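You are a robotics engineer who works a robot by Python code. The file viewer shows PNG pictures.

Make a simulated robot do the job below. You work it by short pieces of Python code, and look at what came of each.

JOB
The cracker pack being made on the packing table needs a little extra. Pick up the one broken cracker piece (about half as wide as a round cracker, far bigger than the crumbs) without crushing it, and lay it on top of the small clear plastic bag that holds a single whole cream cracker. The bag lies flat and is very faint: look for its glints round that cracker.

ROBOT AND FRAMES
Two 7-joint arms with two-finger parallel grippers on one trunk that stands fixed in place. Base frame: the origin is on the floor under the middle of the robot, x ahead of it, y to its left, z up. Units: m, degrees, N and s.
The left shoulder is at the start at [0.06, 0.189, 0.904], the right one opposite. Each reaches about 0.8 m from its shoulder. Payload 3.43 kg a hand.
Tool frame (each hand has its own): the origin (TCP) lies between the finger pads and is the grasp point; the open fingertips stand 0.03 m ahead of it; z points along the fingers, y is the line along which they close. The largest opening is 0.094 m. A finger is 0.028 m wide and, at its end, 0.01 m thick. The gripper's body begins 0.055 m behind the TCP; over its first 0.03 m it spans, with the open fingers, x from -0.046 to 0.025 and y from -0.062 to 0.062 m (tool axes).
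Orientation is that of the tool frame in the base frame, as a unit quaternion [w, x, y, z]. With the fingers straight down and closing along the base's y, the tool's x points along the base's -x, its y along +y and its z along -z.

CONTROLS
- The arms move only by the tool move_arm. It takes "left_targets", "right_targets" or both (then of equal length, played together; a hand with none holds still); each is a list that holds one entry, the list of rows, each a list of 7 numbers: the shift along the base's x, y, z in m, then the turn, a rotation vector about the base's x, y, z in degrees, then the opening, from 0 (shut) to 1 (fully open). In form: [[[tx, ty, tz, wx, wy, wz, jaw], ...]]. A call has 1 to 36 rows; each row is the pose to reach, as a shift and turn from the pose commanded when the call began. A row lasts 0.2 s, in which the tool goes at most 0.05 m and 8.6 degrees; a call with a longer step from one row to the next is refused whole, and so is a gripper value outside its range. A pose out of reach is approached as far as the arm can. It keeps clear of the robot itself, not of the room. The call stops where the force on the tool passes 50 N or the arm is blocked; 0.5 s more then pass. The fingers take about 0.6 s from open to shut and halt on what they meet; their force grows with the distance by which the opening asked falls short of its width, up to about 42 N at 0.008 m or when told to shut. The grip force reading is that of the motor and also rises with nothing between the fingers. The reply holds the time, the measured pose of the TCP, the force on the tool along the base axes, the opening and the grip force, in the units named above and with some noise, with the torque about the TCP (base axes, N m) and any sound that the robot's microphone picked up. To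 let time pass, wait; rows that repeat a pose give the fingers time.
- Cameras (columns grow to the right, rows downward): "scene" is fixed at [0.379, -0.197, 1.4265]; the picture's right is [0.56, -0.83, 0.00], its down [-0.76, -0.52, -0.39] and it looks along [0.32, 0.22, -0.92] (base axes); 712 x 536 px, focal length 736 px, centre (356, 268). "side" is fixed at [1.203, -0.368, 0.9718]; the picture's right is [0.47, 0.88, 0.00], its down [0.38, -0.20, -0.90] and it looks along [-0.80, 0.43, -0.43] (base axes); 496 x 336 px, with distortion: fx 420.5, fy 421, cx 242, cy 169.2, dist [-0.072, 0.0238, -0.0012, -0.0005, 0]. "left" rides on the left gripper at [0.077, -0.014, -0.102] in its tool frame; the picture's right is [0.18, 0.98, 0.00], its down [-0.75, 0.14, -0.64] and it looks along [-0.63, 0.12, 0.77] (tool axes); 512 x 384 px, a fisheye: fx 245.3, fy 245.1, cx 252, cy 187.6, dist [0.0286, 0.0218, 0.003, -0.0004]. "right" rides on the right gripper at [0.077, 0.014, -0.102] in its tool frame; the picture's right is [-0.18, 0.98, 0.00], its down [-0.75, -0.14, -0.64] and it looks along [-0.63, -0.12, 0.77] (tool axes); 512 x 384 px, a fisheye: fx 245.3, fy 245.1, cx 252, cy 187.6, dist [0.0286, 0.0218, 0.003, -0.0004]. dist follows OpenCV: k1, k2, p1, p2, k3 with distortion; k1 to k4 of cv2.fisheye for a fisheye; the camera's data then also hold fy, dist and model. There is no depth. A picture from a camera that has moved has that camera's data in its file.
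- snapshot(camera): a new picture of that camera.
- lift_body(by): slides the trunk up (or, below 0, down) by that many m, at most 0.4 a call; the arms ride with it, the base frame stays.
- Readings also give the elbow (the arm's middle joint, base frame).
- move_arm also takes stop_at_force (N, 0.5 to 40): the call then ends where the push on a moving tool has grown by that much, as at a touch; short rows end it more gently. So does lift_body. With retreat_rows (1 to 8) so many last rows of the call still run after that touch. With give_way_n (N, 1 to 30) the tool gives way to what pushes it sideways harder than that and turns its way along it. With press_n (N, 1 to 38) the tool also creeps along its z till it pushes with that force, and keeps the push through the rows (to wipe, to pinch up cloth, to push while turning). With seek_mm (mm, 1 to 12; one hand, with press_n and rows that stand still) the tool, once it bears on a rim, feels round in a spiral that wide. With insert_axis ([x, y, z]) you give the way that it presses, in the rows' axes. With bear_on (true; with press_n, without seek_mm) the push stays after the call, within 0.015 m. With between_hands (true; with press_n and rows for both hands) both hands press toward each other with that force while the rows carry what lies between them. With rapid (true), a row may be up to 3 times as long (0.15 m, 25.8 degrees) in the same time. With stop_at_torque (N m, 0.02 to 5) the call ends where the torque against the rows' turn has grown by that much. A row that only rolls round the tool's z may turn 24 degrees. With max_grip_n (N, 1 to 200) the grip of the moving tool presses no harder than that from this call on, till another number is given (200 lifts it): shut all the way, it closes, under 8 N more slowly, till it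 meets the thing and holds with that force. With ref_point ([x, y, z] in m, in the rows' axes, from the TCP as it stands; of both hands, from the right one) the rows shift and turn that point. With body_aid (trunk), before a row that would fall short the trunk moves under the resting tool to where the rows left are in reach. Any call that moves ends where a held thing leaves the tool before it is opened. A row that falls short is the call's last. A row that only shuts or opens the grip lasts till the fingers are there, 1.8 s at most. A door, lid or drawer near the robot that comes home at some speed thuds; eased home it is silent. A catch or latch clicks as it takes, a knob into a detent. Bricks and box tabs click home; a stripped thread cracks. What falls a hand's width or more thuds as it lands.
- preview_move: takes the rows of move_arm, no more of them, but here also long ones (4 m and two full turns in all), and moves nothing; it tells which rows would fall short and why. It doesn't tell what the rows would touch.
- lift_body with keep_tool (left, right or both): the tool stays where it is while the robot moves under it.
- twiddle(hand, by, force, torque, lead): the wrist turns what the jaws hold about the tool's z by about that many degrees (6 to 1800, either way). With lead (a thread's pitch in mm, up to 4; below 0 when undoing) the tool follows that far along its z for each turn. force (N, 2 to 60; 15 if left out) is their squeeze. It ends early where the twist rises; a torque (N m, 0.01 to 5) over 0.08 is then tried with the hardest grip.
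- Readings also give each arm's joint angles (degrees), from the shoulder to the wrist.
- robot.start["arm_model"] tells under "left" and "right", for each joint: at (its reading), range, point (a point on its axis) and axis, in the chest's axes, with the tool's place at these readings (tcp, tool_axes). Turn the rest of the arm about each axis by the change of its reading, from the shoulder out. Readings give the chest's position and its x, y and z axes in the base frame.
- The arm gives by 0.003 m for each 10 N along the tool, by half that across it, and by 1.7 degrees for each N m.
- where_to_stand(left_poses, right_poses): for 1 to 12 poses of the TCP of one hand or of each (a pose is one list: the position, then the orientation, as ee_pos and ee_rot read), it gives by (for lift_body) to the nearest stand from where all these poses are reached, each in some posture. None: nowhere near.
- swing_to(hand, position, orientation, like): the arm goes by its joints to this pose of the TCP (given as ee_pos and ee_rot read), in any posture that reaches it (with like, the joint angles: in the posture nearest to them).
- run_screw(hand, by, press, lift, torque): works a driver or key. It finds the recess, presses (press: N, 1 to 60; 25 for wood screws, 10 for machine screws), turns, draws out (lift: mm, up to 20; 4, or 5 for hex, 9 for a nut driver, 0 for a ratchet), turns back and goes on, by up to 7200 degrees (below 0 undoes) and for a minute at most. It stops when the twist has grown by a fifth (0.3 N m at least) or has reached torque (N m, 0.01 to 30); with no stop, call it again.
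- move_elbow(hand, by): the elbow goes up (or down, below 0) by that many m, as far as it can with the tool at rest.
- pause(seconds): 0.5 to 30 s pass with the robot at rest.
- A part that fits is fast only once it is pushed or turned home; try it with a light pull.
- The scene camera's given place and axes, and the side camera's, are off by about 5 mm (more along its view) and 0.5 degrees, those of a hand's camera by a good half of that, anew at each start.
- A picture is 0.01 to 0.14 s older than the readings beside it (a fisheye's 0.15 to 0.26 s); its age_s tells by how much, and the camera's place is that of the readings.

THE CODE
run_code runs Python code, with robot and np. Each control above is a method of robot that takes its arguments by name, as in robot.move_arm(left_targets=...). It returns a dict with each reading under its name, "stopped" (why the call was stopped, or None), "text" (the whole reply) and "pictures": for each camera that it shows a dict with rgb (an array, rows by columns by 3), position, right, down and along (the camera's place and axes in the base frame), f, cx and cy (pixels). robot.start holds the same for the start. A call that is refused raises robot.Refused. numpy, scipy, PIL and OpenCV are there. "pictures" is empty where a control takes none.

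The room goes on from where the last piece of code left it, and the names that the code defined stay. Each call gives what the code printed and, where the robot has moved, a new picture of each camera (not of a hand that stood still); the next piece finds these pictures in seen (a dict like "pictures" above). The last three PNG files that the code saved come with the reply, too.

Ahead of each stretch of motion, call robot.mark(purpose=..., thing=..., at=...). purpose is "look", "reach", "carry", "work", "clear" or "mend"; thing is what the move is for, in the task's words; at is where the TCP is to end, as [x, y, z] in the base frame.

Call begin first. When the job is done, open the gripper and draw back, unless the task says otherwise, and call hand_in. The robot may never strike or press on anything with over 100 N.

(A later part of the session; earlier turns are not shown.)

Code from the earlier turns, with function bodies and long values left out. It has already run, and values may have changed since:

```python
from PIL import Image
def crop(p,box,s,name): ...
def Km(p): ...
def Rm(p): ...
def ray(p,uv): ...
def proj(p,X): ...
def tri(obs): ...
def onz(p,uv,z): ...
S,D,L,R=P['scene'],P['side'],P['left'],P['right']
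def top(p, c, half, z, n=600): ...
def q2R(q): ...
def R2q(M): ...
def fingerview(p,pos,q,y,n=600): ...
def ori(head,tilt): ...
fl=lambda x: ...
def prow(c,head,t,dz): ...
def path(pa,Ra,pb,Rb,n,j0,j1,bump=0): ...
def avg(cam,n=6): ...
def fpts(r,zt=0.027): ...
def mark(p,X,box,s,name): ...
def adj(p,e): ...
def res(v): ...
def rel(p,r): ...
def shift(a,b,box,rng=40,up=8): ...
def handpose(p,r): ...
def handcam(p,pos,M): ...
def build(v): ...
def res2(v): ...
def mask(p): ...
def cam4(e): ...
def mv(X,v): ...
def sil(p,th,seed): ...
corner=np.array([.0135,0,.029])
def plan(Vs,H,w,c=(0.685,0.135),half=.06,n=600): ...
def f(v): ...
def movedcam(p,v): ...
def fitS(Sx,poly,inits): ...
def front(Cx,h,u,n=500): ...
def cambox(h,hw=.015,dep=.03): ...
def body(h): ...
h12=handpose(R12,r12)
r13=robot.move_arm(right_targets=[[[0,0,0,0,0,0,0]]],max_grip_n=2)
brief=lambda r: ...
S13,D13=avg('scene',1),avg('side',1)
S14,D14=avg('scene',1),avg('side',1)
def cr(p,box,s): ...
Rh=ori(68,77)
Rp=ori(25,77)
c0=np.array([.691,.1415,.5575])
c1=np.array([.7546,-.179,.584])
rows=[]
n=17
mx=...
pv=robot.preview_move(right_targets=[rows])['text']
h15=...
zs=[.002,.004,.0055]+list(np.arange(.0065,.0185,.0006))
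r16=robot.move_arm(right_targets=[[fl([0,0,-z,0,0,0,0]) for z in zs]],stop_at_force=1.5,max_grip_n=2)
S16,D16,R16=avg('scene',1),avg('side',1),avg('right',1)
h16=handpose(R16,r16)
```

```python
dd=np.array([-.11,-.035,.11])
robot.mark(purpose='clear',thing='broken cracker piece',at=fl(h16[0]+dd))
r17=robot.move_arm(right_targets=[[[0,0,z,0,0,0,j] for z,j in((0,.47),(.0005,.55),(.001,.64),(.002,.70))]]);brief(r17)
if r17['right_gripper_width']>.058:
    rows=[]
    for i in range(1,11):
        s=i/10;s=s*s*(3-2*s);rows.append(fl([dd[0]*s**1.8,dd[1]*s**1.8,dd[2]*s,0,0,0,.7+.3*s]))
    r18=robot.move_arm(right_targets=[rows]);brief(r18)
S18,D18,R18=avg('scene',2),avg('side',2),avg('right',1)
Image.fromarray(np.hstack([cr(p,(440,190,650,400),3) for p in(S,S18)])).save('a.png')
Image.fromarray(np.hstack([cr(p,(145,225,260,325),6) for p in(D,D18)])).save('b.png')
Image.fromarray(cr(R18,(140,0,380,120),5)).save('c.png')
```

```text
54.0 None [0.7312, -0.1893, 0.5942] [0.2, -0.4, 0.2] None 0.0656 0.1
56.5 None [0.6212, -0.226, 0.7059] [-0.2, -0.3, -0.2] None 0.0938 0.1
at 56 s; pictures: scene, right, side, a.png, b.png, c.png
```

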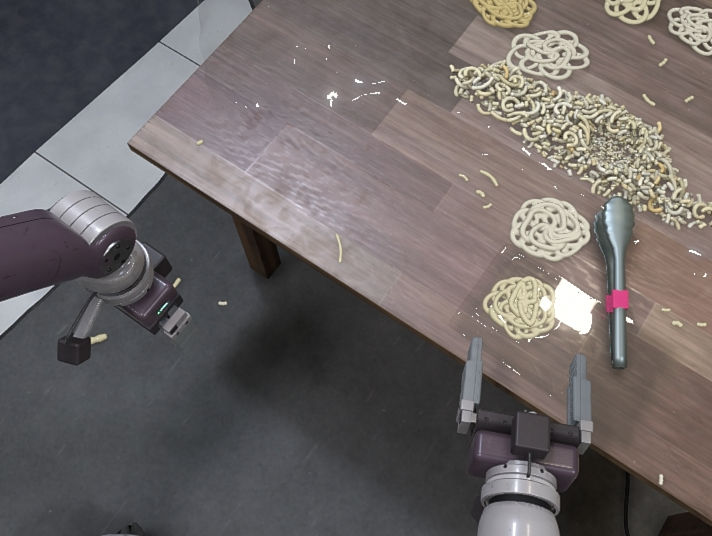

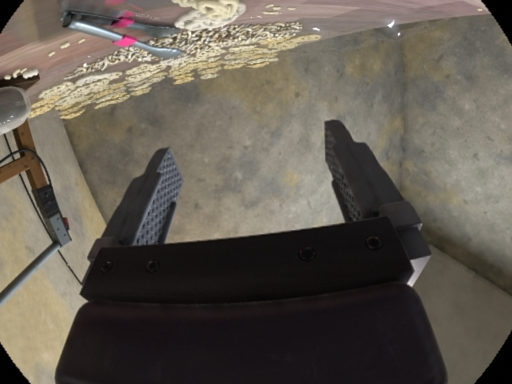

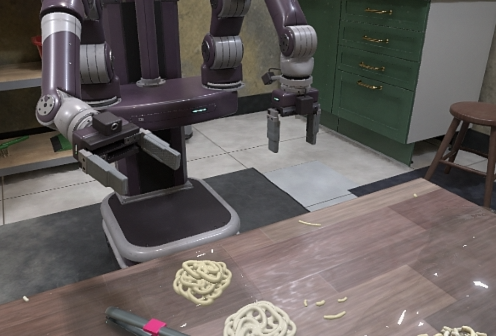

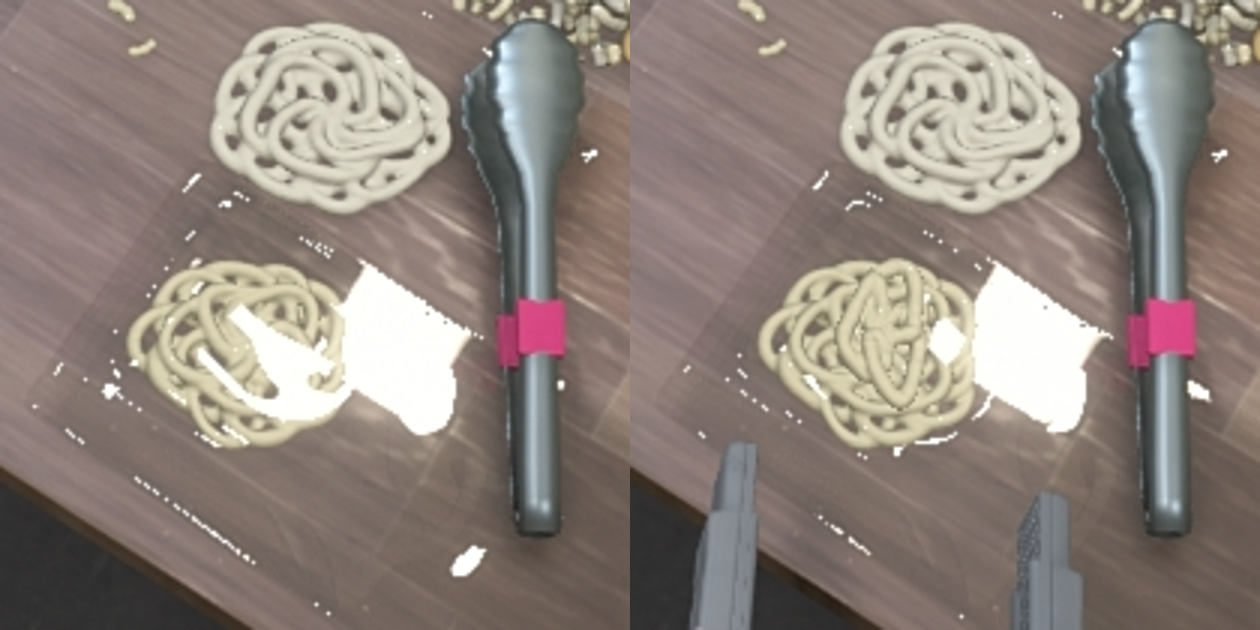

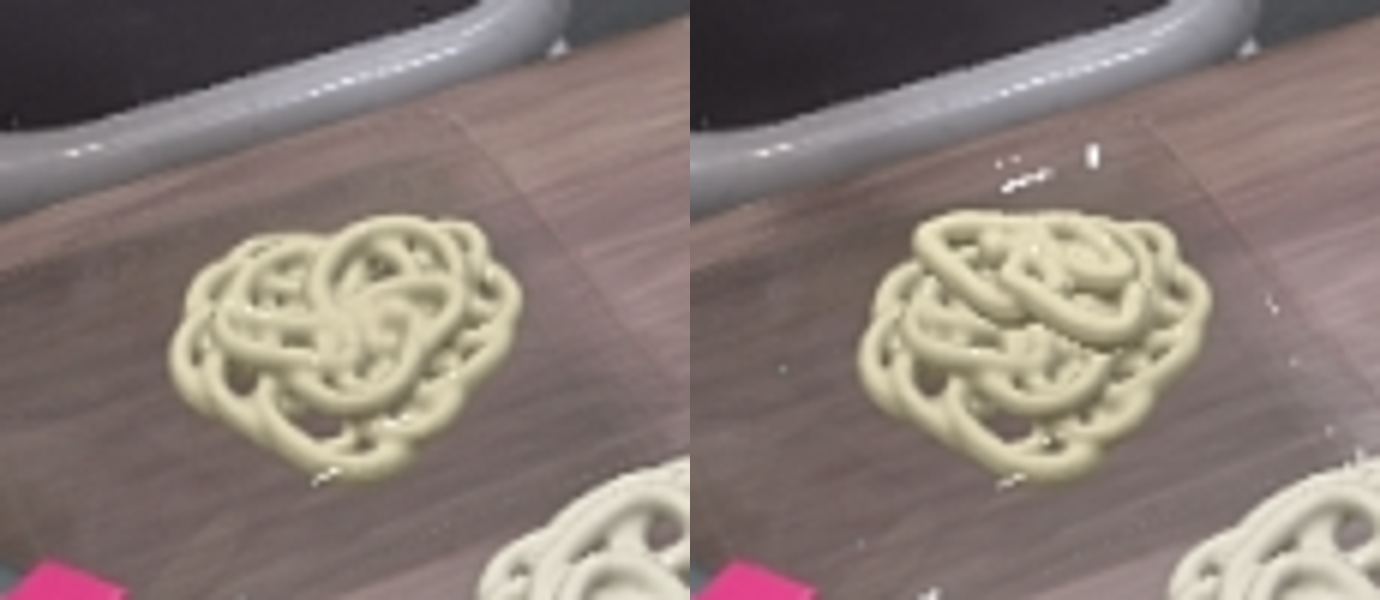

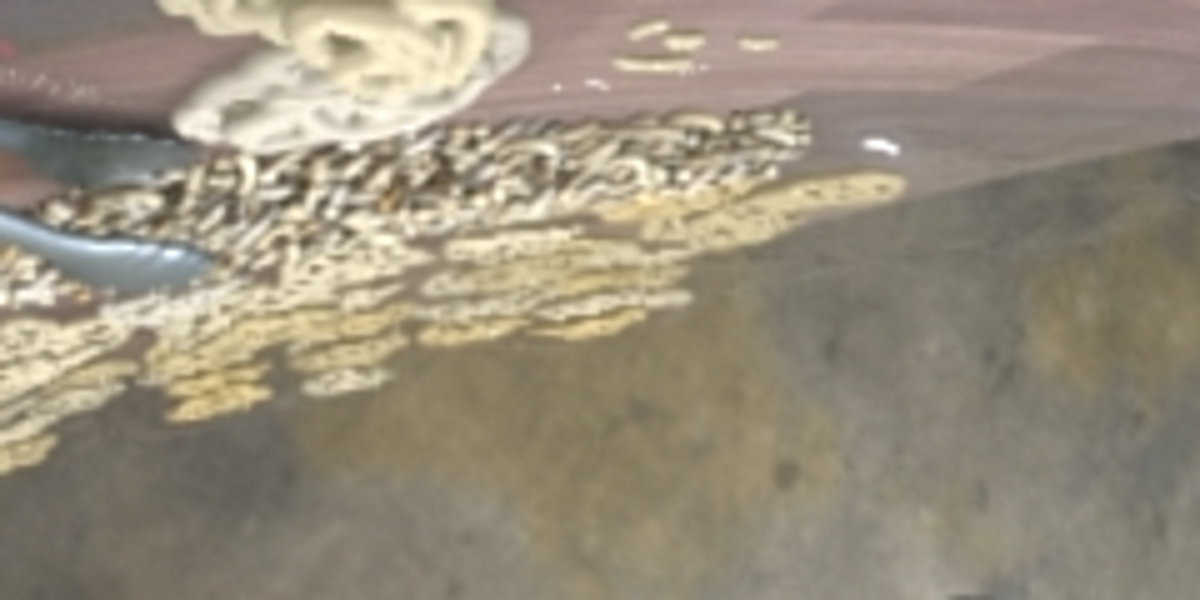

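Request:
hand_in()

```text
Handed in.
```

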